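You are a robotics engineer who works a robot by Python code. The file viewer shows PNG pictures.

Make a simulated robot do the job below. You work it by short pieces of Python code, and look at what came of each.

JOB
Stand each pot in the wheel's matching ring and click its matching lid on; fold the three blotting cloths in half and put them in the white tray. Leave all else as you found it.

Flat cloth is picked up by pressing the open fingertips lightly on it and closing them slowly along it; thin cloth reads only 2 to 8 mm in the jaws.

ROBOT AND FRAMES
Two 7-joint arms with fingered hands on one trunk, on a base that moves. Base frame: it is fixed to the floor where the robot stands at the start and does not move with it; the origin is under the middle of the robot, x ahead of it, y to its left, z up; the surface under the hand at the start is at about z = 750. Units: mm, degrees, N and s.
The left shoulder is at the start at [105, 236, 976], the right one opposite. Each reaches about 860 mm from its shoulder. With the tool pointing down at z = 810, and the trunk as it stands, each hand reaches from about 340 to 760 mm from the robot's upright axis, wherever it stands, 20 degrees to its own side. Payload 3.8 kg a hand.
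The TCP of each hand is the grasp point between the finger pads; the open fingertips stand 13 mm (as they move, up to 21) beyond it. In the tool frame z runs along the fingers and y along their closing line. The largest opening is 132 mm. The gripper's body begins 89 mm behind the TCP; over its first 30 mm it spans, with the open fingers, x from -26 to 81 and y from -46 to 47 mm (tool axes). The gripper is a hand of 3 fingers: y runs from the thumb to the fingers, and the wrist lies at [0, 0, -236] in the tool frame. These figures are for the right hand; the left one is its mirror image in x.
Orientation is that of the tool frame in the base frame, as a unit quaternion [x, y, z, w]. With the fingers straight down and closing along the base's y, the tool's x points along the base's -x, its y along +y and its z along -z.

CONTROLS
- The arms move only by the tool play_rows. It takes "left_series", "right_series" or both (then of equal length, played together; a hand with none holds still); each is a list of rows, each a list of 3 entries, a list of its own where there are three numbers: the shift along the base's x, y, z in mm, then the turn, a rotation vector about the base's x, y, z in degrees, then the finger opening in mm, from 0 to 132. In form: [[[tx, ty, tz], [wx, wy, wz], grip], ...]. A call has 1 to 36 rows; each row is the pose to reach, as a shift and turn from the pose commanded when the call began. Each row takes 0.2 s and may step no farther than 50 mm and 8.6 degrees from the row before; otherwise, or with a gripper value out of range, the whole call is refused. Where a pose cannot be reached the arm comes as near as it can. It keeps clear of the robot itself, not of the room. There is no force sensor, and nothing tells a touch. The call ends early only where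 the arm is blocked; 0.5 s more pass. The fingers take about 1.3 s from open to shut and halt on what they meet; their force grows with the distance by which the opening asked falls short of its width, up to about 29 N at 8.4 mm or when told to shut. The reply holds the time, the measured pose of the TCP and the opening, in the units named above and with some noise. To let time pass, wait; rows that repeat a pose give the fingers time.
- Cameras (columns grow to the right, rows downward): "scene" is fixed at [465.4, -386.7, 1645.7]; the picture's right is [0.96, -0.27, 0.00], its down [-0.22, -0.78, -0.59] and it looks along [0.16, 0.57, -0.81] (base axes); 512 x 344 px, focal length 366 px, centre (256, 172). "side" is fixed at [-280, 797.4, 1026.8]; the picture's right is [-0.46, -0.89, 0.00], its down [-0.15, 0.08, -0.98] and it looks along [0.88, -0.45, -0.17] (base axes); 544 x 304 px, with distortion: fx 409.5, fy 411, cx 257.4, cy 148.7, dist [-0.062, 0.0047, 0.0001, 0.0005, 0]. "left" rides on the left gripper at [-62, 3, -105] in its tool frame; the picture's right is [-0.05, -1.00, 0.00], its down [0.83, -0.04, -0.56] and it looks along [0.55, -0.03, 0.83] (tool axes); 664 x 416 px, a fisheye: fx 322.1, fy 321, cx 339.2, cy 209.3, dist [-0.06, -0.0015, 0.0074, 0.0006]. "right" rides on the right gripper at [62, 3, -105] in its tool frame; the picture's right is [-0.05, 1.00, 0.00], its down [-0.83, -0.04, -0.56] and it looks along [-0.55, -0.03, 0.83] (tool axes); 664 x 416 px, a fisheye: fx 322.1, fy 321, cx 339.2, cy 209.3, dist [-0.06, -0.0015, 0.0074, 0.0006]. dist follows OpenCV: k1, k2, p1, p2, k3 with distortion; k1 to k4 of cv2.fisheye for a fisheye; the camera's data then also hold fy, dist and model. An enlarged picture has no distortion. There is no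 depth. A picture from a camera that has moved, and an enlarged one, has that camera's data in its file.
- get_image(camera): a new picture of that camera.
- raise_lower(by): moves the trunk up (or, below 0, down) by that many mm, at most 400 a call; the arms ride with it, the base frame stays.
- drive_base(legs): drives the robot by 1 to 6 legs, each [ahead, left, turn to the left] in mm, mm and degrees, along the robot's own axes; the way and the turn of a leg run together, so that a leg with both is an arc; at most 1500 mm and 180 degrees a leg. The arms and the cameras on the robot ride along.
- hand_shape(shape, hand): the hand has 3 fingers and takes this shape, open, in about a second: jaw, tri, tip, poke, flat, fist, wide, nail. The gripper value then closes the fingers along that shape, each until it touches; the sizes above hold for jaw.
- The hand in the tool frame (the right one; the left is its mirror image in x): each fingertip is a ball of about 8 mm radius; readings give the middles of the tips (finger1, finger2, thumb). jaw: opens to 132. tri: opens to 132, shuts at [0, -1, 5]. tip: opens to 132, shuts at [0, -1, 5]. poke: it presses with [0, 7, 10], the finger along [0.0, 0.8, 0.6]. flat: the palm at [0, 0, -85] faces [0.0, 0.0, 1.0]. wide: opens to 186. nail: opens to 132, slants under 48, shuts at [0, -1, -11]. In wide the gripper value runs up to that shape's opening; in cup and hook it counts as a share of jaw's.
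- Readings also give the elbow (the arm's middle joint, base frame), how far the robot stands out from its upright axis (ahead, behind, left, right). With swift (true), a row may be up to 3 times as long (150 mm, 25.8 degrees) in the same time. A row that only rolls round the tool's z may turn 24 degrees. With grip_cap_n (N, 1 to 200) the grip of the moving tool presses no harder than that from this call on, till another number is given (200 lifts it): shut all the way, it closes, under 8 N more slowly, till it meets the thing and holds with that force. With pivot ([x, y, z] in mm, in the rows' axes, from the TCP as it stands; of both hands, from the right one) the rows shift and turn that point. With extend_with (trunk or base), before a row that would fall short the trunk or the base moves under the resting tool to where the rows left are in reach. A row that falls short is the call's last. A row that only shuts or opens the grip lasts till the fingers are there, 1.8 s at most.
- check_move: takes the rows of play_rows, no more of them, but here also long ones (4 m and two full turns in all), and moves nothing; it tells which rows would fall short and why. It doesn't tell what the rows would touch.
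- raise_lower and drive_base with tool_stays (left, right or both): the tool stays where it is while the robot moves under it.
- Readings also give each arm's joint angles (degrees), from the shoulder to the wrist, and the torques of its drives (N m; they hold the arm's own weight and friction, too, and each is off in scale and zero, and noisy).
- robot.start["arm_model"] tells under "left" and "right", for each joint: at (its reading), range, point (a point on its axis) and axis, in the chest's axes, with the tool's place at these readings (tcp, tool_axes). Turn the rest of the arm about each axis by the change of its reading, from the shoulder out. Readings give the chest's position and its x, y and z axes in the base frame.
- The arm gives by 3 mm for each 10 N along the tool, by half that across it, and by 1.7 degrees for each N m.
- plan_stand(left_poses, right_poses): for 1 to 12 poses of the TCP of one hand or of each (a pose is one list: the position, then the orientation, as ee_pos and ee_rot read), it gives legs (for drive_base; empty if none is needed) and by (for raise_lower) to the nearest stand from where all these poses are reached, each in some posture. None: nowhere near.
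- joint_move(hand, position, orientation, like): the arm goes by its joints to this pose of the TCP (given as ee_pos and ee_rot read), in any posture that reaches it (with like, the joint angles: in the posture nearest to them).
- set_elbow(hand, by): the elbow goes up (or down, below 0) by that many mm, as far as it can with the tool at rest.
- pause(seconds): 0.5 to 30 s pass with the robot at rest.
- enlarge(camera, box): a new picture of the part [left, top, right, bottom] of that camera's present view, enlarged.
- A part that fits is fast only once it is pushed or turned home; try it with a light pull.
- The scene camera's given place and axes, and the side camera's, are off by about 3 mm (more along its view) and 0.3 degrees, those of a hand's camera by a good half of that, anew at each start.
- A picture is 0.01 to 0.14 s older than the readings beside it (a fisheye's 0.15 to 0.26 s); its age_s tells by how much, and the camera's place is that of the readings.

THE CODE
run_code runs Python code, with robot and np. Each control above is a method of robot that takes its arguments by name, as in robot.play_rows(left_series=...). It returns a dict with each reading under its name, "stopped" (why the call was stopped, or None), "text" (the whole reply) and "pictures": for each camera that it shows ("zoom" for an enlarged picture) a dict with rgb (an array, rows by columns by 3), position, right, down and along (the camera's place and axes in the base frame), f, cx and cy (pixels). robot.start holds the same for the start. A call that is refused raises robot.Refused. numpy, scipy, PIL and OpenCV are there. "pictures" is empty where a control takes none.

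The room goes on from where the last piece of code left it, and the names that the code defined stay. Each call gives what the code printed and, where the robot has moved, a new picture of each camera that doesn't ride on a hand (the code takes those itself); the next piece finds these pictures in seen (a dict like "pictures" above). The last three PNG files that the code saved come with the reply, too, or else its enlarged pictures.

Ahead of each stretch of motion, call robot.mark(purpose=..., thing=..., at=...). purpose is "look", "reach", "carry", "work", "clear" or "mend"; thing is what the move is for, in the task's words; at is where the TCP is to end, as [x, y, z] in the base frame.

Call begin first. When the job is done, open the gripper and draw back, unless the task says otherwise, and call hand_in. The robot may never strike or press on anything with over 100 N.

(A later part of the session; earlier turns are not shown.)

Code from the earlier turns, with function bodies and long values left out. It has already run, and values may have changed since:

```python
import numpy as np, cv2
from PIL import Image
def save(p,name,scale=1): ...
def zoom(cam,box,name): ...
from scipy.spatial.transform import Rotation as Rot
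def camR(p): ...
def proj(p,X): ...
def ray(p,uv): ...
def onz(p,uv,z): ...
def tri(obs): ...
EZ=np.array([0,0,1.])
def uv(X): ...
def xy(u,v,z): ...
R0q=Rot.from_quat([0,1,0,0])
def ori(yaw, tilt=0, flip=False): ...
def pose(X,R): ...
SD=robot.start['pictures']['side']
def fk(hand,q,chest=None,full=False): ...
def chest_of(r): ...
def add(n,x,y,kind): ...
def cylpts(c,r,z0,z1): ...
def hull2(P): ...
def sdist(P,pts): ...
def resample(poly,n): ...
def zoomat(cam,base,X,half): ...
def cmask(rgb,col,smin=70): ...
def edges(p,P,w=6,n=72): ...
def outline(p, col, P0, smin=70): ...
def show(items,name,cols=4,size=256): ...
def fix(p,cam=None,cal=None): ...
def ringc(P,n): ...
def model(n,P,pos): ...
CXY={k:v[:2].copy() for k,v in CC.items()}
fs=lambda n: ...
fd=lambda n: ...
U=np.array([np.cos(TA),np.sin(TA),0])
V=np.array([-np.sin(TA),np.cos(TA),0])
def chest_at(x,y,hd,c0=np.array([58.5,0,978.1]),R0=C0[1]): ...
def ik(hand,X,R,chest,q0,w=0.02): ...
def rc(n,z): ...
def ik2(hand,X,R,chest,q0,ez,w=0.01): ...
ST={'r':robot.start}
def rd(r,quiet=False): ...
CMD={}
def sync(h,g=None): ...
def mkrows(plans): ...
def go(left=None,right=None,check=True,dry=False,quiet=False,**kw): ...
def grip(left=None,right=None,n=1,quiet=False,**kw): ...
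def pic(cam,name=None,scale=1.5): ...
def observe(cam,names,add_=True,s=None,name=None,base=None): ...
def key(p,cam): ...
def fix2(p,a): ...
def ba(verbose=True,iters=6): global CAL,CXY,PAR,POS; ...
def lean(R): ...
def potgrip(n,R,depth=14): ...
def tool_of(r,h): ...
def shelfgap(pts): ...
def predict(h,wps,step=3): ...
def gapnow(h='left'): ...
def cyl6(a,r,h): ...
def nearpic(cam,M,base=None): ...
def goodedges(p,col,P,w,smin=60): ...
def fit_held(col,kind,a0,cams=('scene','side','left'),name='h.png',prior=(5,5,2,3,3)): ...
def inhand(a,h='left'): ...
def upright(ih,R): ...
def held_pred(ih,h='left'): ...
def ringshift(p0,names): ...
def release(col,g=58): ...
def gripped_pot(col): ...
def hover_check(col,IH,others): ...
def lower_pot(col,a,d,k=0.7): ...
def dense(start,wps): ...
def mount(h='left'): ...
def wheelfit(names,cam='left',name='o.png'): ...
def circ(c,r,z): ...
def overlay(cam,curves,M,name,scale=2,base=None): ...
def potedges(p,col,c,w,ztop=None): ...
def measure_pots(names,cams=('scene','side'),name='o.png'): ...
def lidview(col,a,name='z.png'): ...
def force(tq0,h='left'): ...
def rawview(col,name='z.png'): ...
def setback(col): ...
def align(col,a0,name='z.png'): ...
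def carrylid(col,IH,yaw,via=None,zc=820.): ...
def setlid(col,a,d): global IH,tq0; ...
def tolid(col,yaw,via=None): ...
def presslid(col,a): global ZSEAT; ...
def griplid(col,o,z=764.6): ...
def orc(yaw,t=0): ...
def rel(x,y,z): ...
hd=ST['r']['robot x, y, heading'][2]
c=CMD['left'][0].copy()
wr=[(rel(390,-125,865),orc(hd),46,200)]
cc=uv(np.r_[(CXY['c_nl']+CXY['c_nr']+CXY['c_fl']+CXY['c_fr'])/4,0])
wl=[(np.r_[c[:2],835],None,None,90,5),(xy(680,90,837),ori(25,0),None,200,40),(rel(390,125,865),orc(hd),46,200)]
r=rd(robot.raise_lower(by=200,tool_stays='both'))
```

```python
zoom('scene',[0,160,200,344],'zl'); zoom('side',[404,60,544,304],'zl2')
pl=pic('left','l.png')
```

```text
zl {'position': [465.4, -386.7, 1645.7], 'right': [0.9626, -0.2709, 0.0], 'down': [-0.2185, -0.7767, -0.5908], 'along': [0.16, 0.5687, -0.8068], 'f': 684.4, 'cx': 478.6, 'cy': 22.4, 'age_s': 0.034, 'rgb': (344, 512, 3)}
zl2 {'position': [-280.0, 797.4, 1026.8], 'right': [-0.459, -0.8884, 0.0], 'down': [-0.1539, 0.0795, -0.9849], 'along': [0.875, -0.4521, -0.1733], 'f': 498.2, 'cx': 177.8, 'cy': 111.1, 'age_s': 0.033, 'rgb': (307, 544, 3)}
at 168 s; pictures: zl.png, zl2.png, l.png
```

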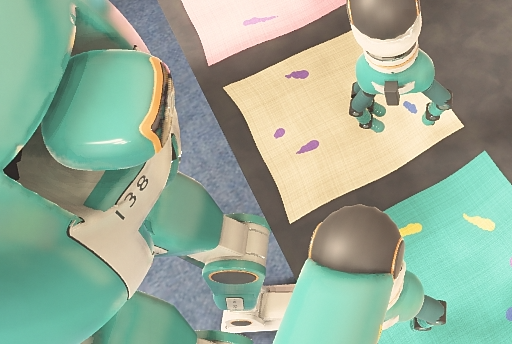

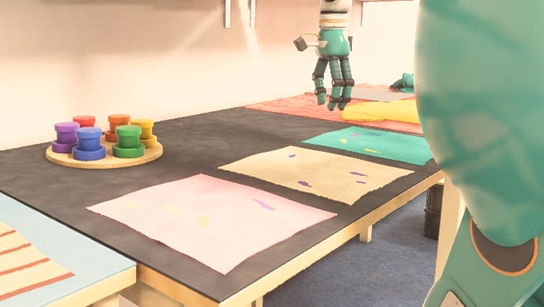

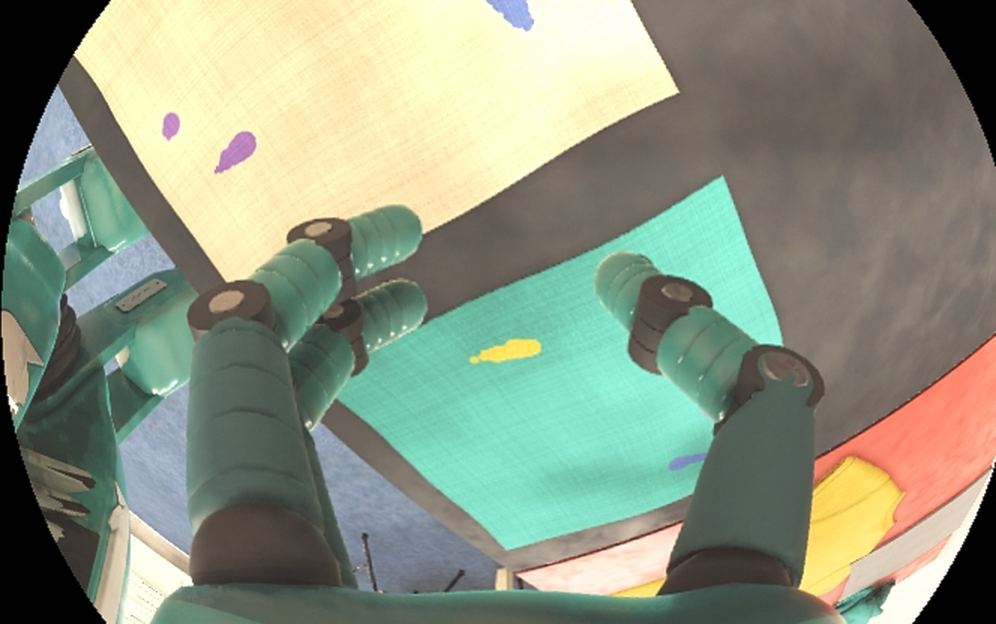

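```python
bx,by,hd=ST['r']['robot x, y, heading']; Rb=Rot.from_euler('z',hd,degrees=True)
def inrob(p,px,y):
    d=Rb.inv().apply(ray(p,px)[0]); o=Rb.inv().apply(p['position']-[bx,by,0]); return o+d*(y-o[1])/d[1]
for nm,p,pts in [('scene',fs('zl'),[(182,152),(175,95),(165,62),(140,40),(222,210),(265,225),(158,238),(130,295)]),('side',fd('zl2'),[(418,10),(416,85),(428,145),(447,175),(466,207),(452,255),(437,285)]),('left',fix(pl,'left'),[(45,180),(53,220),(62,265),(84,333)])]:
    for px in pts: print(nm,px,[inrob(p,px,y).round(0).tolist() for y in (-110,0,110)])
```

```text
scene (182, 152) [[297.0, -110.0, 1247.0], [189.0, 0.0, 1017.0], [80.0, 110.0, 788.0]]
scene (175, 95) [[318.0, -110.0, 1319.0], [222.0, 0.0, 1130.0], [125.0, 110.0, 942.0]]
scene (165, 62) [[325.0, -110.0, 1352.0], [233.0, 0.0, 1183.0], [140.0, 110.0, 1013.0]]
scene (140, 40) [[320.0, -110.0, 1372.0], [225.0, 0.0, 1214.0], [129.0, 110.0, 1056.0]]
scene (222, 210) [[293.0, -110.0, 1148.0], [182.0, 0.0, 862.0], [71.0, 110.0, 575.0]]
scene (265, 225) [[318.0, -110.0, 1117.0], [221.0, 0.0, 812.0], [124.0, 110.0, 508.0]]
scene (158, 238) [[221.0, -110.0, 1085.0], [69.0, 0.0, 762.0], [-83.0, 110.0, 440.0]]
scene (130, 295) [[127.0, -110.0, 911.0], [-79.0, 0.0, 488.0], [-286.0, 110.0, 65.0]]
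side (418, 10) [[448.0, -110.0, 1052.0], [298.0, 0.0, 1048.0], [149.0, 110.0, 1043.0]]
side (416, 85) [[433.0, -110.0, 886.0], [286.0, 0.0, 906.0], [138.0, 110.0, 927.0]]
side (428, 145) [[376.0, -110.0, 761.0], [237.0, 0.0, 800.0], [98.0, 110.0, 839.0]]
side (447, 175) [[312.0, -110.0, 713.0], [182.0, 0.0, 759.0], [53.0, 110.0, 805.0]]
side (466, 207) [[252.0, -110.0, 665.0], [132.0, 0.0, 718.0], [11.0, 110.0, 771.0]]
side (452, 255) [[275.0, -110.0, 552.0], [151.0, 0.0, 622.0], [27.0, 110.0, 692.0]]
side (437, 285) [[309.0, -110.0, 467.0], [180.0, 0.0, 550.0], [51.0, 110.0, 632.0]]
left (45, 180) [[-459.0, -110.0, 431.0], [-149.0, 0.0, 631.0], [162.0, 110.0, 830.0]]
left (53, 220) [[-213.0, -110.0, 609.0], [7.0, 0.0, 743.0], [227.0, 110.0, 877.0]]
left (62, 265) [[-65.0, -110.0, 726.0], [101.0, 0.0, 817.0], [266.0, 110.0, 908.0]]
left (84, 333) [[73.0, -110.0, 833.0], [188.0, 0.0, 884.0], [302.0, 110.0, 936.0]]
at 168 s; pictures: none, as the robot has not moved
```

```python
r=rd(robot.drive_base(legs=[[61,30,34]])); sync('left'); sync('right'); print(uv(np.r_[r['robot x, y, heading'][:2],0]))
pl=pic('left','l.png'); pr=pic('right','r.png')
def clothplan(k,inset=27):
    nl,nr,fl,fr=[np.r_[CXY[k+'_'+s],0] for s in('nl','nr','fl','fr')]; ml=(nl+fl)/2; mr=(nr+fr)/2; e=(ml-mr)/np.linalg.norm(ml-mr)
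    return ml-e*inset,mr+e*inset,np.degrees(np.arctan2(e[1],e[0]))-90
print([ (uv(a),uv(b),y) for a,b,y in map(clothplan,'cpt')])
```

```text
t 170.6 stopped None base [146.5, 65.7, 17.6] chest [132.7, 60.6, 1179.8]
  left [473.8, 301.4, 863.6] [0.806, -0.592, -0.001, -0.001] w 46.3 q [82.8, 53.0, -81.4, 114.8, -98.7, 78.1, 79.5] elbow uv [ 464.6  420.9 1163.4]
  right [549.1, 63.4, 865.8] [0.806, -0.592, -0.002, 0.0] w 45.8 q [81.0, 53.1, -79.0, 114.9, 80.8, -79.6, -100.3] elbow uv [ 460.  -391.8 1157.4]
[159.6  17.8   0. ]
[(array([437.3, 118.6,   0. ]), array([434.3, -78.5,   0. ]), np.float64(16.924012242252175)), (array([436.7, 419. ,   0. ]), array([433.8, 221.8,   0. ]), np.float64(16.939173955951688)), (array([ 437.4, -181.5,    0. ]), array([ 434.9, -378.6,    0. ]), np.float64(17.081057577871732))]
at 171 s; pictures: scene, side, l.png, r.png
```

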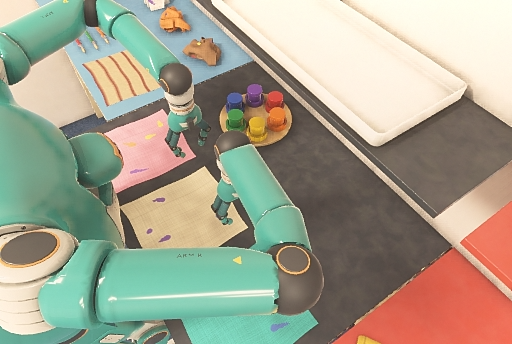

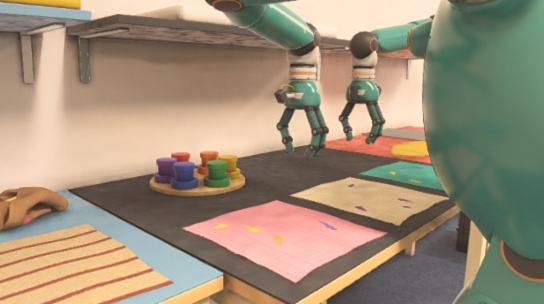

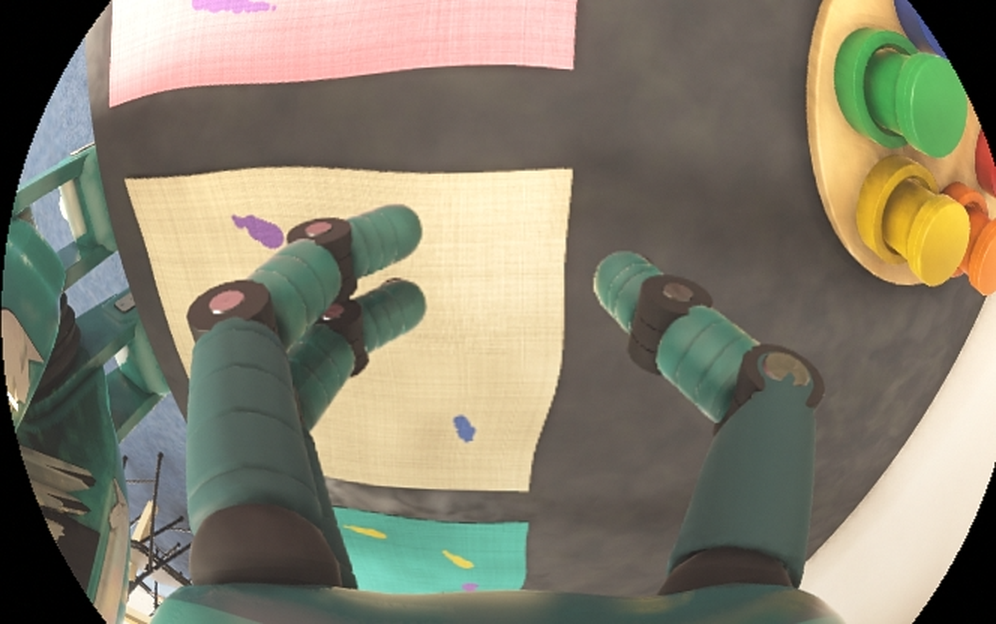

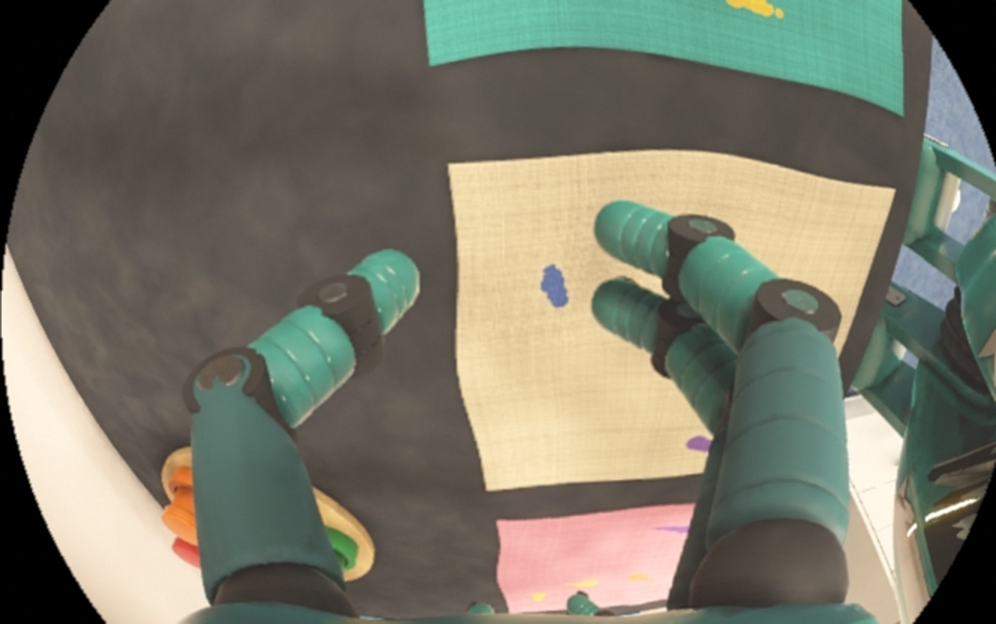

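```python
print(uv(onz(fix(pl,'left'),np.array([(126,179),(572,169),(529,491),(110,106),(573,69)])/1.5,751.2))); print(uv(onz(fix(pr,'right'),np.array([(448,163),(895,188),(486,490),(429,66),(903,117)])/1.5,751.2)))
A,B,yw=clothplan('c'); HS=np.linalg.norm(A-B)/2
def both(path,hs=None):
    # path: (u,v,z,yaw,tilt,grip,speed,radius) of the middle between the hands
    L=[];Rr=[]
    for w in path:
        u,v,z,yaw,t,g,s,b=w[:8]; h=w[8] if len(w)>8 else (hs or HS)
        e=np.array([-np.sin(np.radians(yaw)),np.cos(np.radians(yaw)),0]); m=xy(u,v,z)
        L.append((m+e*h,orc(yaw,t),g,s,b)); Rr.append((m-e*h,orc(yaw,t),g,s,b))
    return dict(left=L,right=Rr)
m=uv((A+B)/2)
test=both([(m[0],m[1],800,yw,0,46,200,20),(m[0],m[1],765,yw,0,46,100,0),(m[0]+10,m[1],950,yw,10,0,200,60),(560,22,1300,17.8,45,0,200,90),(760,22,1345,17.8,60,0,200,50),(935,22,1300,17.8,65,0,150,20),(935,22,1268,17.8,65,0,100,10),(822,22,1190,17.8,32,0,100,0)])
for h in test: print(h); predict(h,test[h],4)
```

```text
[[ 302.8  150.   751.2]
 [ 573.8  144.   751.2]
 [ 570.9 -107.5  751.2]
 [ 297.2  200.7  751.2]
 [ 570.3  193.7  751.2]]
[[ 570.4 -111.6  751.2]
 [ 298.  -105.5  751.2]
 [ 574.   139.7  751.2]
 [ 574.7 -159.9  751.2]
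 [ 301.2 -153.3  751.2]]
left
[543.3 142.1 863.6] [ 83.  53. -81. 115. -99.  78.  80.] 0.0 elbow [ 463.5  421.8 1167.2] gap 151
[450.7 121.6 808. ] [  76.   48.  -87.  127. -113.   78.   97.] 0.0 elbow [ 461.8  410.9 1119. ] gap 216
[440.7 118.6 827.3] [  77.   48.  -87.  133. -116.   81.  102.] 0.0 elbow [ 464.5  408.9 1125.6] gap 213
[459.1 118.8 984.6] [ 95.  55. -72. 143. -97.  90. 108.] 0.0 elbow [ 468.1  410.9 1233.7] gap 227
[ 507.2  119.6 1136. ] [111.  61. -60. 137. -87.  97. 101.] 0.0 elbow [ 439.2  415.  1321.7] gap 291
[ 570.9  120.4 1279.6] [122.  62. -57. 121. -92. 103.  86.] 0.0 elbow [ 415.4  408.4 1369.2] gap 338
[ 716.9  120.5 1335.2] [ 120.   57.  -64.  100. -112.   90.   68.] 0.0 elbow [ 435.5  387.3 1358.6] gap 315
[ 846.   120.5 1322.9] [ 115.   48.  -68.   77. -123.   73.   58.] 0.0 elbow [ 468.4  346.1 1330.6] gap 257
[ 935.   120.5 1279.8] [ 111.   37.  -71.   55. -127.   58.   51.] 0.0 elbow [ 493.1  296.  1297.1] gap 188
[ 894.4  120.5 1240. ] [ 111.   40.  -70.   61. -118.   69.   50.] 0.0 elbow [ 490.5  310.8 1297.3] gap 194
[ 847.5  120.5 1207.6] [ 111.   41.  -68.   63. -108.   80.   47.] 0.0 elbow [ 489.1  314.9 1299.1] gap 202
[ 822.   120.5 1190. ] [ 110.   40.  -67.   63. -103.   85.   46.] 0.0 elbow [ 489.5  315.2 1297.7] gap 202
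right
[ 542.2 -107.5  865.8] [  81.   53.  -79.  115.   81.  -80. -100.] 0.0 elbow [ 461.6 -390.  1160.3] gap 151
[449.4 -82.5 809.2] [ 74.  47. -85. 127.  66. -80. -82.] 0.0 elbow [ 460.8 -374.4 1109.9] gap 217
[437.5 -78.5 824.3] [ 75.  47. -85. 132.  63. -83. -76.] 0.0 elbow [ 464.1 -369.9 1112.7] gap 214
[455.7 -78.3 982.1] [ 93.  52. -70. 142.  82. -93. -69.] 0.0 elbow [ 474.9 -367.2 1220.4] gap 216
[ 505.   -77.4 1133.6] [ 109.   57.  -58.  136.   93. -100.  -77.] 0.0 elbow [ 451.  -368.7 1312.4] gap 276
[ 568.9  -76.7 1277.8] [ 120.   59.  -55.  121.   87. -105.  -93.] 0.0 elbow [ 426.7 -362.6 1364.2] gap 326
[ 714.7  -76.5 1334.8] [ 119.   55.  -62.  100.   66.  -92. -111.] 0.0 elbow [ 442.6 -344.3 1355. ] gap 308
[ 844.7  -76.5 1323.2] [ 115.   46.  -67.   77.   56.  -75. -122.] 0.0 elbow [ 472.6 -304.2 1327.3] gap 255
[ 935.   -76.5 1280.5] [ 111.   36.  -69.   54.   52.  -59. -129.] 0.0 elbow [ 495.3 -253.1 1294.6] gap 187
[ 894.6  -76.5 1240.1] [ 110.   38.  -68.   60.   60.  -70. -130.] 0.0 elbow [ 493.3 -268.2 1294. ] gap 192
[ 847.6  -76.5 1207.7] [ 110.   39.  -66.   62.   70.  -81. -133.] 0.0 elbow [ 492.1 -272.3 1295.6] gap 200
[ 822.   -76.5 1190. ] [ 110.   39.  -65.   62.   75.  -86. -133.] 0.0 elbow [ 492.6 -272.5 1294.1] gap 200
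at 171 s; pictures: none, as the robot has not moved
```

```python
robot.mark(purpose='reach',thing='cream blotting cloth',at=(A+[0,0,765]).tolist())
tqL=np.array(ST['r']['left_joint torques']); tqR=np.array(ST['r']['right_joint torques'])
go(**both([(m[0]+5,m[1],805,yw,0,46,200,25),(m[0],m[1],765,yw,0,46,80,0)]))
def twopics(name='lr.png'):
    a=pic('left'); b=pic('right'); Image.fromarray(np.hstack([a['rgb'],b['rgb']])).save(name); return a,b
twopics(); print(ST['r']['left_fingertips'],ST['r']['right_fingertips'],ST['r']['left_joint torques'],ST['r']['right_joint torques'])
save(zoomat('side',SD,xy(m[0],m[1],770),80),'z.png',1.5)
```

```text
t 172.8 stopped None base [146.6, 65.7, 17.7] chest [131.5, 60.9, 1179.8]
  left [379.7, 246.7, 765.1] [0.804, -0.594, 0.0, -0.001] w 46.3 q [71.5, 45.0, -90.9, 124.5, -119.7, 75.7, 98.3] elbow uv [ 456.3  403.9 1093.4]
  right [437.5, 58.7, 765.4] [0.804, -0.595, -0.001, 0.001] w 45.7 q [69.5, 44.1, -88.8, 124.3, 59.8, -77.5, -80.5] elbow uv [ 453.3 -364.8 1079. ]
  err left [-0.4  0.1  0.1] [ 0.1 -0.1  0.2]
  err right [0.  0.6 0.4] [-0.   0.2  0.1]
[[-12.2, 31.0, 5.3], [12.5, 31.0, 5.0], [-0.1, -31.6, 4.1]] [[12.0, 29.9, 5.3], [-11.7, 30.2, 5.0], [-0.3, -32.0, 3.9]] [11.34, 4.77, 4.51, 3.15, 0.04, 0.0, -0.06] [13.61, 2.41, 4.61, 3.58, 0.24, 0.03, 0.0]
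at 173 s; pictures: scene, side, lr.png, z.png
```

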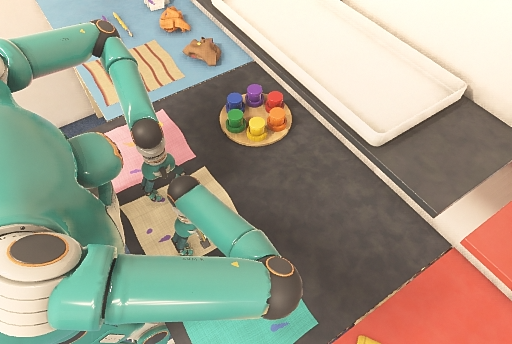

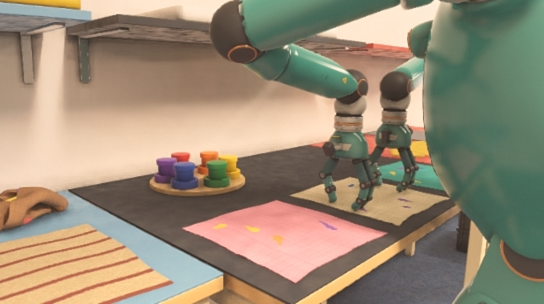

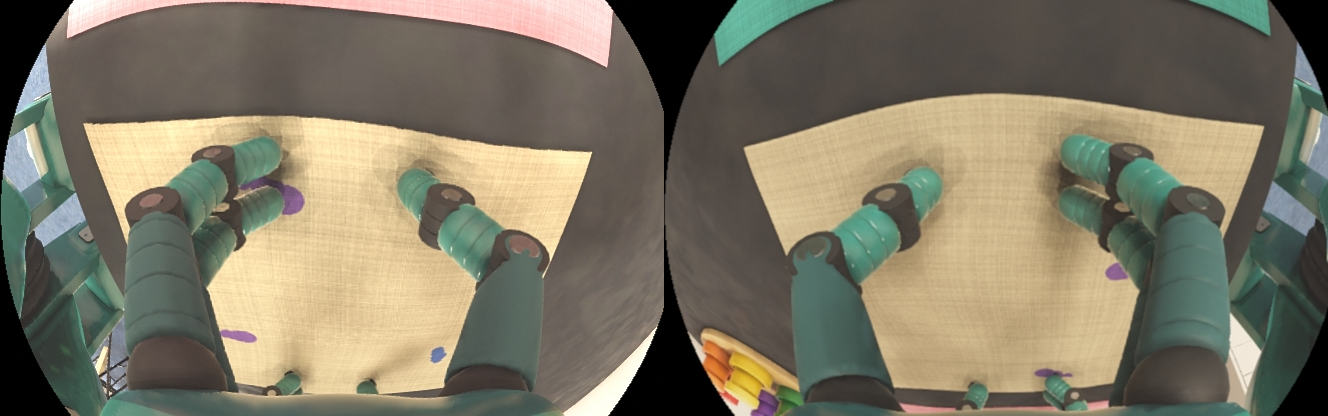

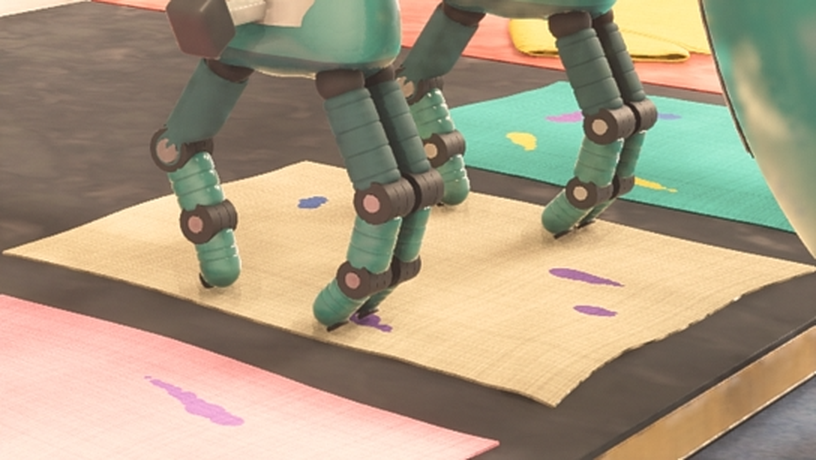

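```python
robot.mark(purpose='work',thing='cream blotting cloth',at=(A+[0,0,763.5]).tolist())
def pinch(dz=-1.5,dt=-1.5,n=9):
    w=(Rot.from_euler('z',yw,degrees=True).apply([0,-dt,0])).round(3).tolist(); g0=CMD['left'][2]
    rows=[[[0,0,dz*.6],(np.array(w)*.6).tolist(),g0],[[0,0,dz],w,g0]]+[[[0,0,dz],w,float(g)] for g in np.linspace(g0,0,n+1)[1:]]+[[[0,0,dz],w,0.]]*2
    r=rd(robot.play_rows(left_series=rows,right_series=rows,grip_cap_n=200))
    for h in CMD: CMD[h]=[CMD[h][0]+[0,0,dz],Rot.from_rotvec(np.radians(w))*CMD[h][1],0.]
    print(r['left_fingertips'],r['right_fingertips'])
pinch(); twopics(); save(zoomat('side',SD,xy(m[0],m[1],770),80),'z.png',1.5)
```

```text
t 178.9 stopped None base [146.6, 65.8, 17.7] chest [131.7, 61.0, 1179.8]
  left [379.5, 246.3, 764.3] [0.804, -0.595, -0.009, 0.01] w 0.0 q [71.5, 44.9, -90.6, 123.4, -117.7, 75.2, 96.8] elbow uv [ 458.4  402.2 1092.8]
  right [439.0, 58.0, 763.7] [0.804, -0.594, -0.006, 0.012] w 0.0 q [69.6, 44.1, -88.6, 123.2, 61.6, -77.1, -82.0] elbow uv [ 456.2 -367.7 1080.5]
[[-11.3, 0.7, 3.1], [12.5, 1.3, 3.0], [0.3, -0.4, 0.5]] [[13.0, -1.3, 3.9], [-12.5, -1.9, 3.1], [0.5, 3.0, 1.0]]
at 180 s; pictures: scene, side, lr.png, z.png
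```

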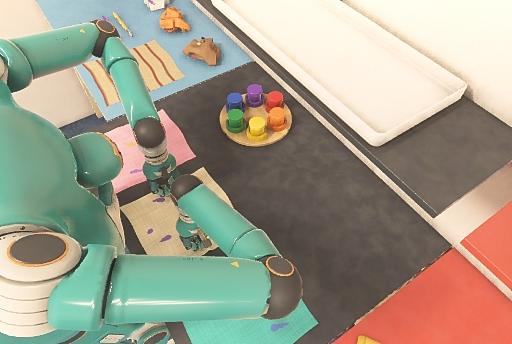

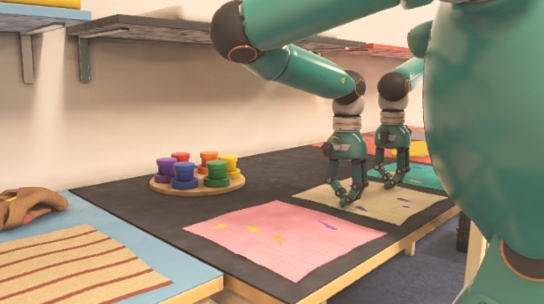

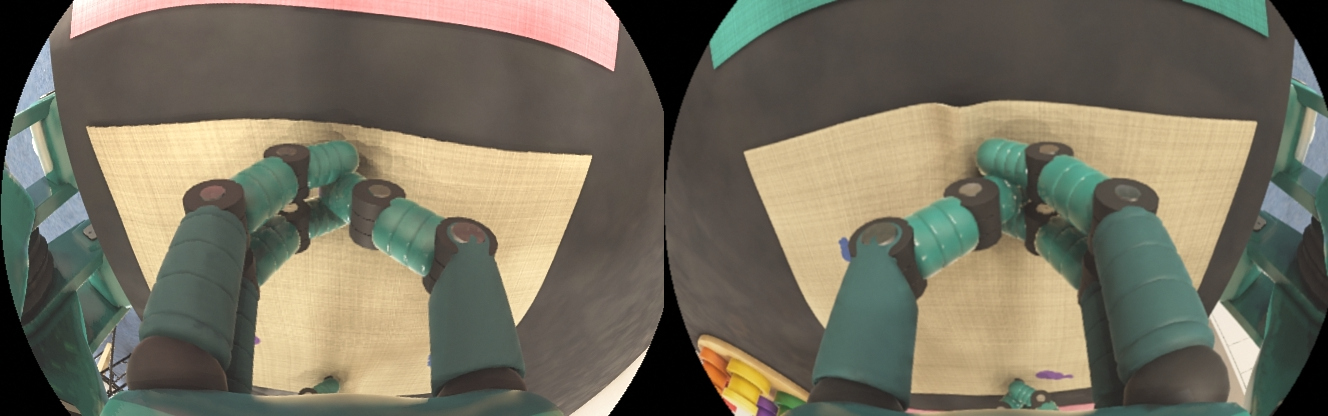

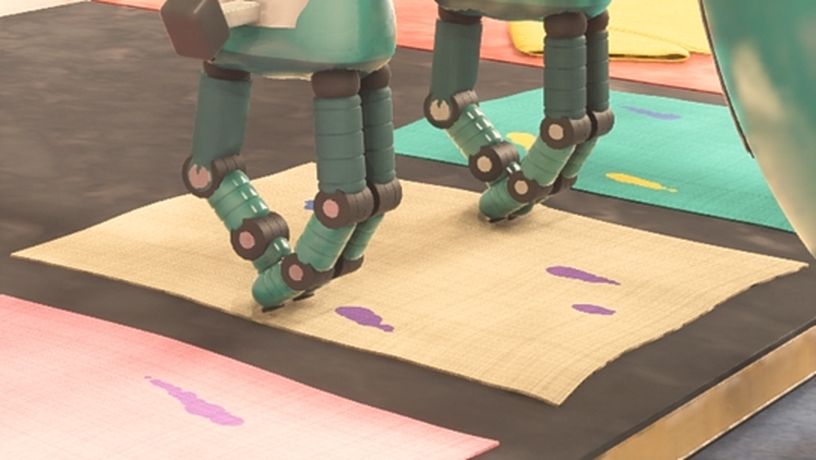

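```python
robot.mark(purpose='mend',thing='cream blotting cloth',at=(A+[0,0,760]).tolist())
go(**both([(m[0],m[1],771,yw,-1.5,10,60,2),(m[0],m[1],771,yw,-1.5,54,60,2),(m[0],m[1],759.5,yw,-1.5,54,40,0)]))
print(ST['r']['left_fingertips'],ST['r']['right_fingertips'],ST['r']['left_joint torques'],ST['r']['right_joint torques'])
twopics('lr0.png')
grip(left=28,right=28,n=6); print(ST['r']['left_fingertips'],ST['r']['right_fingertips'])
twopics(); save(zoomat('side',SD,xy(m[0],m[1],770),80),'z.png',1.5)
```

```text
t 182.5 stopped None base [146.6, 65.8, 17.7] chest [131.0, 60.3, 1179.7]
  left [380.7, 247.3, 765.6] [0.804, -0.594, -0.007, 0.005] w 53.2 q [71.2, 44.8, -90.4, 123.2, -118.3, 75.5, 96.9] elbow uv [ 458.4  402.2 1092.8]
  right [436.8, 59.4, 764.0] [0.805, -0.594, -0.005, 0.008] w 54.4 q [69.6, 43.8, -88.7, 123.2, 61.0, -77.2, -81.6] elbow uv [ 453.  -364.5 1080.8]
  err left [0.6 0.7 6.1] [ 0.5 -0.4  0.2]
  err right [-0.7  1.3  4.5] [ 0.  -0.4  0.2]
[[-12.3, 33.8, 5.3], [12.3, 34.6, 4.5], [0.4, -35.4, 4.3]] [[12.5, 34.8, 4.9], [-12.1, 34.3, 4.7], [-0.4, -36.2, 3.7]] [8.5, 2.47, 2.18, 2.3, 0.19, -0.95, -0.04] [9.9, 1.45, 1.03, 2.11, 0.25, 0.27, 0.07]
t 185.2 stopped None base [146.6, 65.7, 17.6] chest [131.3, 60.2, 1179.5]
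  left [380.4, 245.0, 761.0] [0.804, -0.595, -0.009, 0.011] w 22.4 q [71.1, 44.6, -90.5, 122.8, -117.6, 75.2, 96.4] elbow uv [ 455.3  403.1 1087. ]
  right [435.0, 58.6, 762.2] [0.804, -0.594, -0.01, 0.015] w 21.0 q [69.5, 43.7, -88.7, 122.8, 62.0, -77.0, -82.0] elbow uv [ 454.5 -366.  1079.4]
[[-12.8, 17.1, 3.5], [11.9, 13.3, 1.6], [0.1, -9.7, -0.3]] [[12.4, 21.5, 3.3], [-11.4, 11.3, 2.8], [0.8, -8.7, 0.4]]
at 185 s; pictures: scene, side, lr0.png, lr.png, z.png
```

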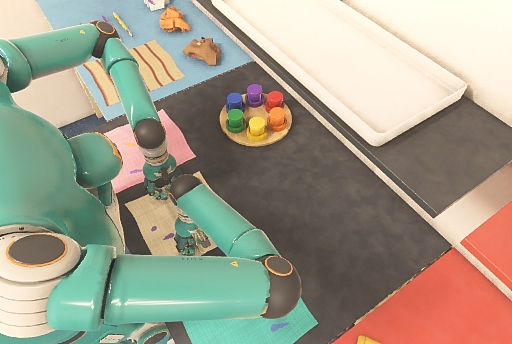

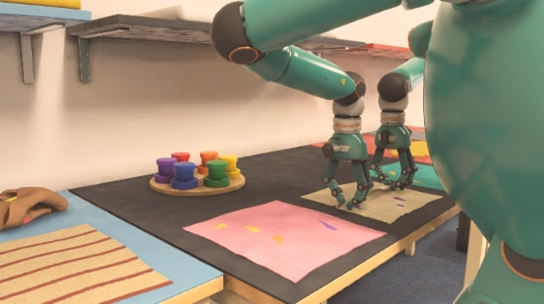

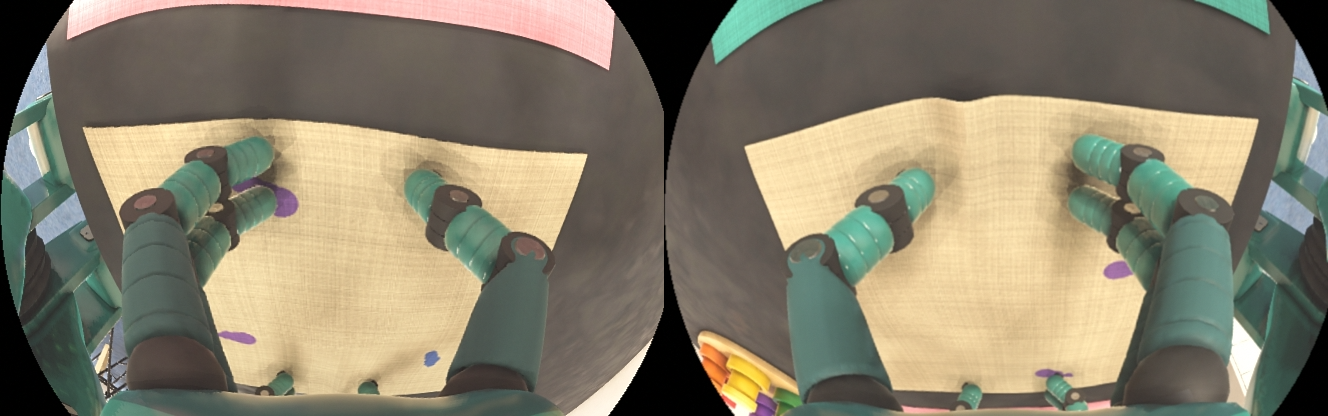

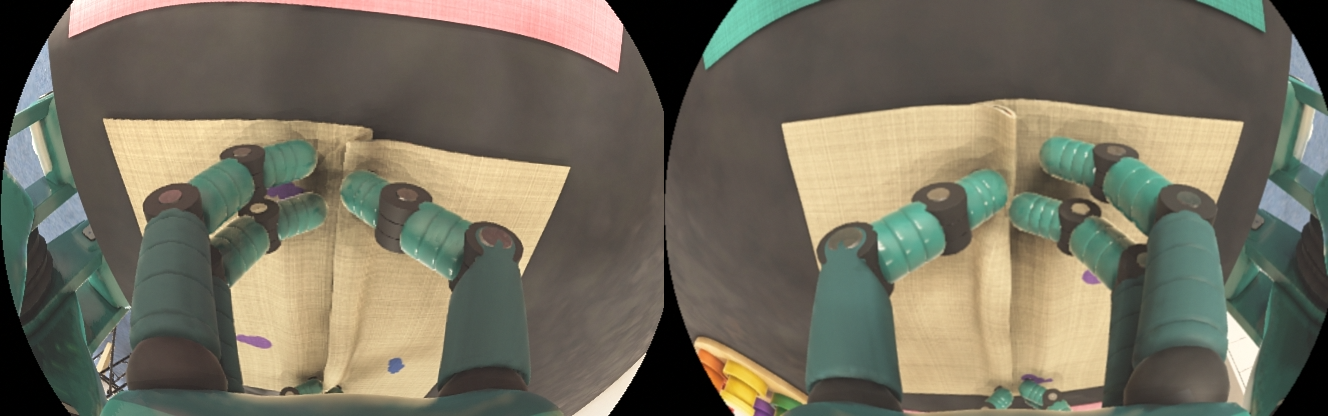

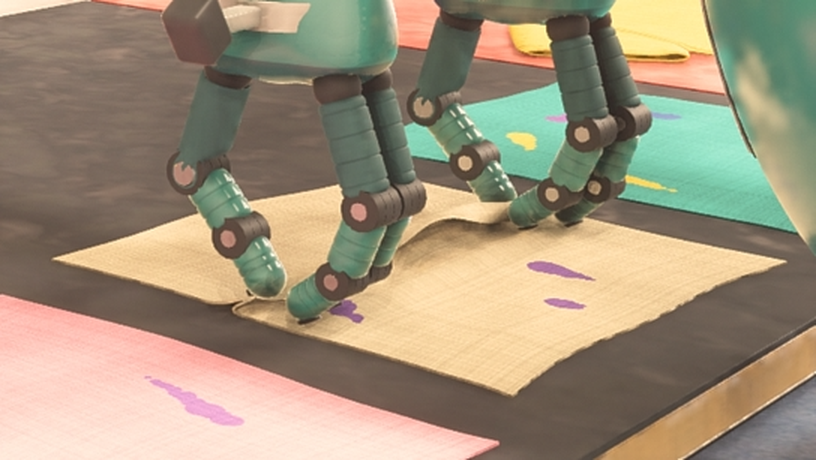

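```python
def pinchview(name='z.png',half=75):
    ims=[]
    for h in ('left','right'):
        p=robot.enlarge(camera=h,box=[339-half,170-half,339+half,170+half])['pictures']['zoom']; ims.append(p['rgb'])
    Image.fromarray(np.hstack(ims)).save(name)
pinchview()
save(zoomat('side',SD,A+[0,0,760],44),'z2.png',1.5)
```

```text
at 185 s; pictures: z.png, z2.png
```

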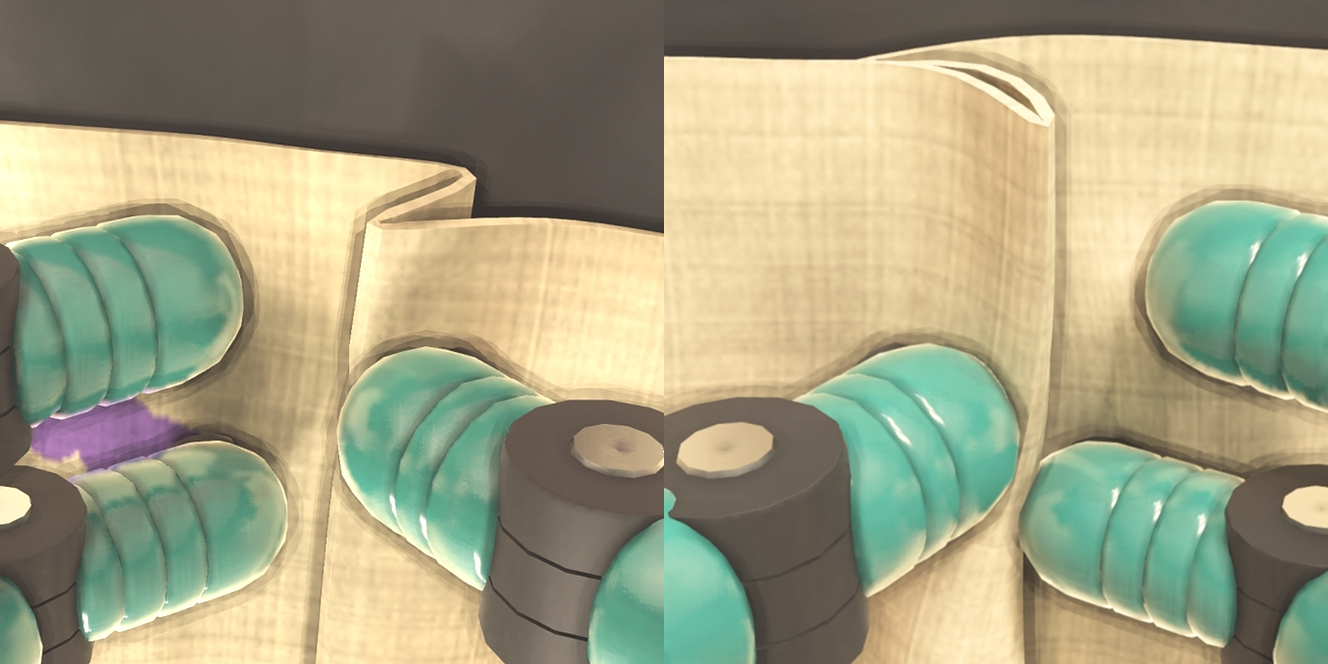

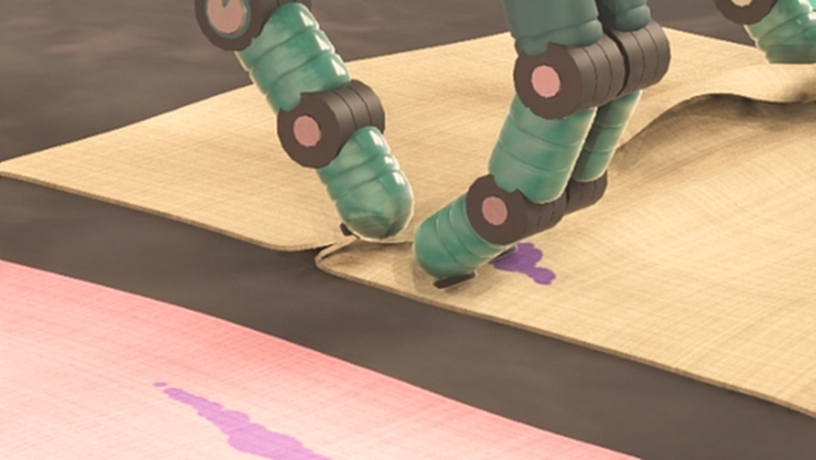

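```python
pl,pr=twopics(); fl=fix(pl,'left'); fr=fix(pr,'right')
print('left edge: near corner, root near, root far, far corner',uv(onz(fl,[(103,119),(372,133),(420,148),(570,167)],752)),'crest',uv(onz(fl,[(347,145)],757)))
print('right edge: near corner, root, far corner',uv(onz(fr,[(1243-664,122),(985-664,107),(782-664,124)],752)),'crest',uv(onz(fr,[(1015-664,120)],765)))
for h in ('left','right'):
    tp,tR=tool_of(ST['r'],h); print(h,uv(tp+tR.apply(np.array(ST['r'][h+'_fingertips']))))
```

```text
left edge: near corner, root near, root far, far corner [[317.3 150.3 752. ]
 [447.7 139.7 752. ]
 [467.9 134.8 752. ]
 [550.8 134.9 752. ]] crest [[438.1 136.  757. ]]
right edge: near corner, root, far corner [[ 312.1 -105.   752. ]
 [ 436.7 -110.   752. ]
 [ 527.5 -118.2  752. ]] crest [[ 426.7 -108.1  765. ]]
left [[420.1 130.  758. ]
 [423.6 105.3 759.8]
 [446.8 116.7 761. ]]
right [[410.3 -89.3 759.7]
 [420.8 -65.6 759.8]
 [440.8 -78.1 761.5]]
at 185 s; pictures: lr.png
```

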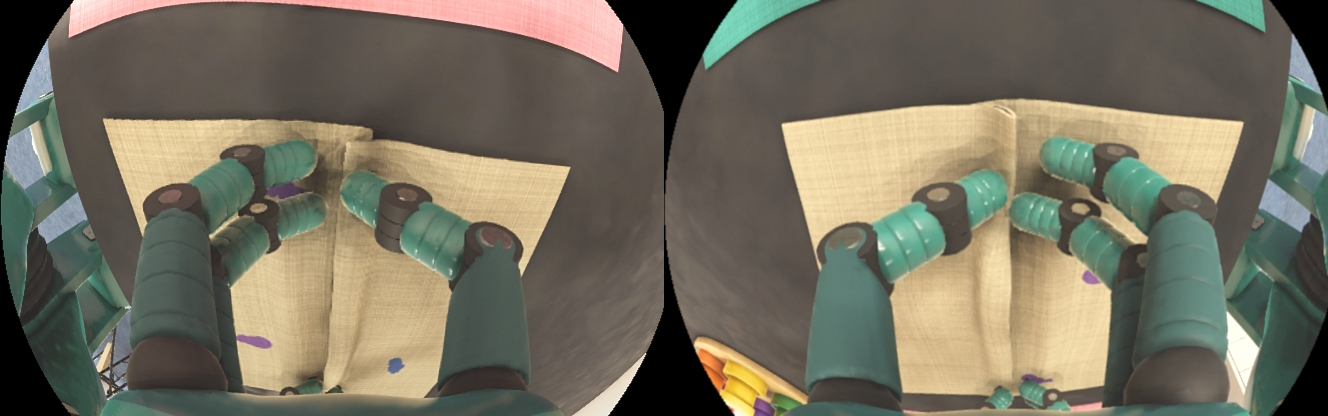

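```python
grip(left=64,right=64,n=7); print(ST['r']['left_fingertips'],ST['r']['right_fingertips'])
pl,pr=twopics(); save(zoomat('side',SD,xy(m[0],m[1],770),80),'z.png',1.5)
```

```text
t 192.5 stopped None base [146.5, 65.8, 17.7] chest [130.5, 59.5, 1179.4]
  left [376.3, 244.2, 764.5] [0.803, -0.596, -0.005, 0.007] w 65.9 q [71.1, 44.8, -90.5, 123.9, -118.5, 75.4, 97.2] elbow uv [ 455.2  402.3 1089.1]
  right [437.0, 59.4, 764.4] [0.806, -0.592, -0.005, 0.005] w 69.1 q [69.5, 43.8, -88.7, 123.5, 60.7, -77.2, -81.4] elbow uv [ 456.4 -366.1 1080.3]
[[-12.5, 42.4, 5.4], [11.4, 38.8, 5.1], [0.0, -40.7, 4.7]] [[12.7, 40.1, 4.7], [-12.2, 44.5, 4.9], [0.8, -42.7, 4.6]]
at 193 s; pictures: scene, side, lr.png, z.png
```

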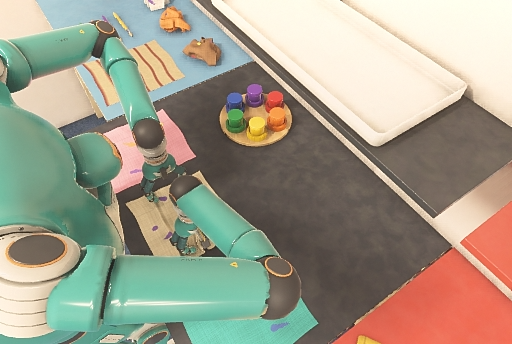

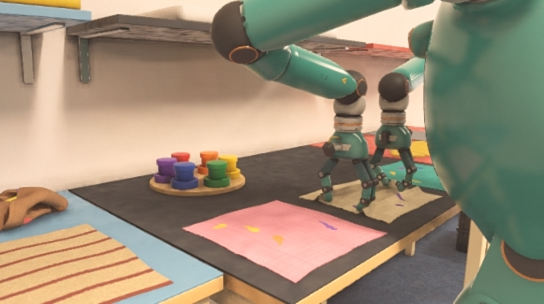

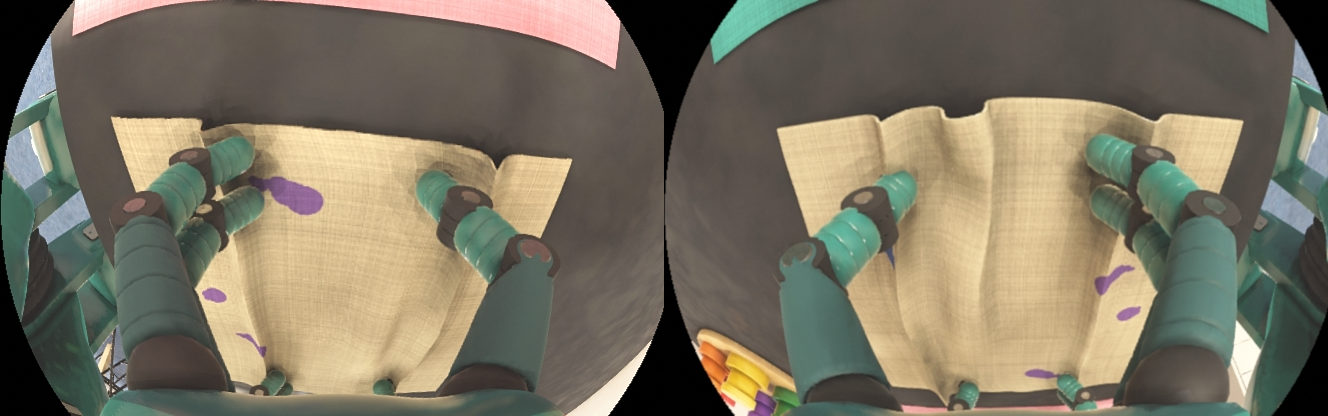

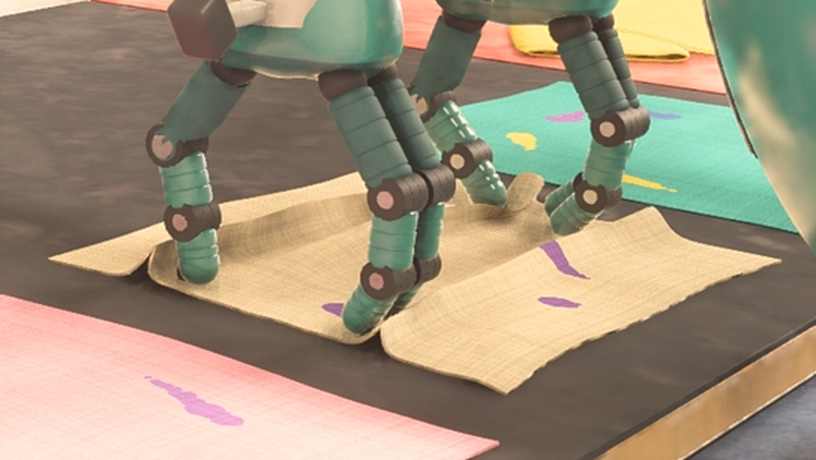

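```python
import os,glob
fl_=sorted(glob.glob('*'),key=os.path.getmtime); print(len(fl_),fl_[-25:])
im=Image.open([f for f in fl_ if f.endswith('_left.png')][-1]) if any(f.endswith('_left.png') for f in fl_) else None
print(im.info if im else None)
def rectify(p,u0,u1,v0,v1,z=752.,s=2.):
    vv,uu=np.meshgrid(np.arange(v1,v0,-1/s),np.arange(u1,u0,-1/s)); X=uu[...,None]*U+vv[...,None]*V+z*EZ
    q=proj(p,X.reshape(-1,3)).reshape(*uu.shape,2).astype(np.float32)
    return cv2.remap(np.ascontiguousarray(p['rgb']),q[...,0],q[...,1],cv2.INTER_CUBIC)
```

```text
43 ['o_side.png', 'o_right.png', 'o_rings.png', 'cc.png', 'zsc.png', 'zsl.png', 'zsb.png', 'zs.png', 'o1.png', 'o2.png', 'o.png', 'h.png', 'z0.png', 'zt3.png', 'zt4.png', 'zt5.png', 'zl.png', 'zl2.png', 'l.png', 'r.png', 'lr0.png', 'z2.png', 'lr.png', 'z.png', 'pics']
None
at 193 s; pictures: none, as the robot has not moved
```

```python
fp=sorted(glob.glob('pics/*'),key=os.path.getmtime); print(len(fp),fp[-40:])
im=Image.open(fp[-3]); print(im.info)
```

```text
1412 ['pics/240_zoom.json', 'pics/231_zoom.png', 'pics/001_scene.json', 'pics/358_scene.json', 'pics/305_zoom.png', 'pics/125_left.png', 'pics/785_scene.png', 'pics/730_zoom.png', 'pics/586_zoom.png', 'pics/807_right.png', 'pics/246_left.png', 'pics/463_side.json', 'pics/562_zoom.json', 'pics/792_scene.json', 'pics/068_zoom.json', 'pics/404_zoom.json', 'pics/377_scene.png', 'pics/541_zoom.json', 'pics/000_right.json', 'pics/797_zoom.png', 'pics/000_side.png', 'pics/372_zoom.json', 'pics/225_left.json', 'pics/732_side.png', 'pics/298_scene.json', 'pics/086_zoom.png', 'pics/294_zoom.png', 'pics/141_side.json', 'pics/149_zoom.png', 'pics/668_side.json', 'pics/131_zoom.json', 'pics/331_zoom.png', 'pics/346_zoom.json', 'pics/640_zoom.png', 'pics/031_zoom.png', 'pics/542_zoom.png',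 'pics/620_scene.png', 'pics/501_left.png', 'pics/564_zoom.json', 'pics/123_zoom.png']
{}
at 193 s; pictures: none, as the robot has not moved
```

```python
import json
hp=sorted([f for f in glob.glob('pics/*.png') if f.endswith(('_left.png','_right.png'))]); print(hp[-18:])
print(open(hp[-1].replace('.png','.json')).read())
```

```text
['pics/760_left.png', 'pics/766_left.png', 'pics/768_left.png', 'pics/788_left.png', 'pics/790_left.png', 'pics/791_right.png', 'pics/795_left.png', 'pics/796_right.png', 'pics/800_left.png', 'pics/801_right.png', 'pics/806_left.png', 'pics/807_right.png', 'pics/809_left.png', 'pics/810_right.png', 'pics/816_left.png', 'pics/817_right.png', 'pics/819_left.png', 'pics/820_right.png']
{"position": [456.5, 1.0, 867.6], "right": [-0.9689, -0.2466, 0.0199], "down": [-0.1943, 0.8085, 0.5555], "along": [-0.1531, 0.5345, -0.8312], "f": 322.1, "cx": 339.2, "cy": 209.3, "fy": 321.0, "dist": [-0.06, -0.0015, 0.0074, 0.0006], "model": "fisheye", "age_s": 0.221}
at 193 s; pictures: none, as the robot has not moved
```

```python
def loadp(f,cam):
    d=json.load(open(f.replace('.png','.json'))); p={k:(np.array(v) if isinstance(v,list) else v) for k,v in d.items()}; p['rgb']=np.array(Image.open(f).convert('RGB')); return fix(p,cam)
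L1=loadp('pics/795_left.png','left'); R1=loadp('pics/796_right.png','right'); L2=fix(pl,'left'); R2=fix(pr,'right')
def enh(im):
    g=cv2.cvtColor(im,cv2.COLOR_RGB2GRAY).astype(np.float32); return g/np.maximum(cv2.GaussianBlur(g,(0,0),8),1)-1
ims=[rectify(L1,370,510,70,160,s=3),rectify(L2,370,510,70,160,s=3),rectify(R1,370,510,-125,-35,s=3),rectify(R2,370,510,-125,-35,s=3)]
Image.fromarray(np.vstack([np.hstack(ims),np.hstack([np.clip(128+enh(i)*900,0,255).astype(np.uint8)[...,None].repeat(3,2) for i in ims])])).save('z.png')
def match(P1,P2,u0,u1,v0,v1,rng=30,s=3):
    T=enh(rectify(P1,u0-20,u1+20,v0-20,v1+20,s=s))[20*s:-20*s,20*s:-20*s]; I=enh(rectify(P2,u0-rng,u1+rng,v0-rng,v1+rng,s=s))
    C=cv2.matchTemplate(I,T,cv2.TM_CCOEFF_NORMED); j,i=np.unravel_index(C.argmax(),C.shape); return (rng-j/s,rng-i/s,round(float(C.max()),2))
for box in [(420,450,100,135),(420,450,60,100),(420,450,20,60)]: print('left',box,match(L1,L2,*box))
for box in [(410,436,-100,-70),(410,436,-70,-40),(415,445,-40,0)]: print('right',box,match(R1,R2,*box))
```

```text
left (420, 450, 100, 135) (np.float64(5.333333333333332), np.float64(-0.6666666666666679), 0.61)
left (420, 450, 60, 100) (np.float64(4.666666666666668), np.float64(-0.33333333333333215), 0.58)
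left (420, 450, 20, 60) (np.float64(-22.666666666666664), np.float64(2.666666666666668), 0.3)
right (410, 436, -100, -70) (np.float64(-9.333333333333336), np.float64(2.0), 0.5)
right (410, 436, -70, -40) (np.float64(-14.0), np.float64(2.333333333333332), 0.49)
right (415, 445, -40, 0) (np.float64(4.333333333333332), np.float64(0.33333333333333215), 0.3)
at 193 s; pictures: z.png
```

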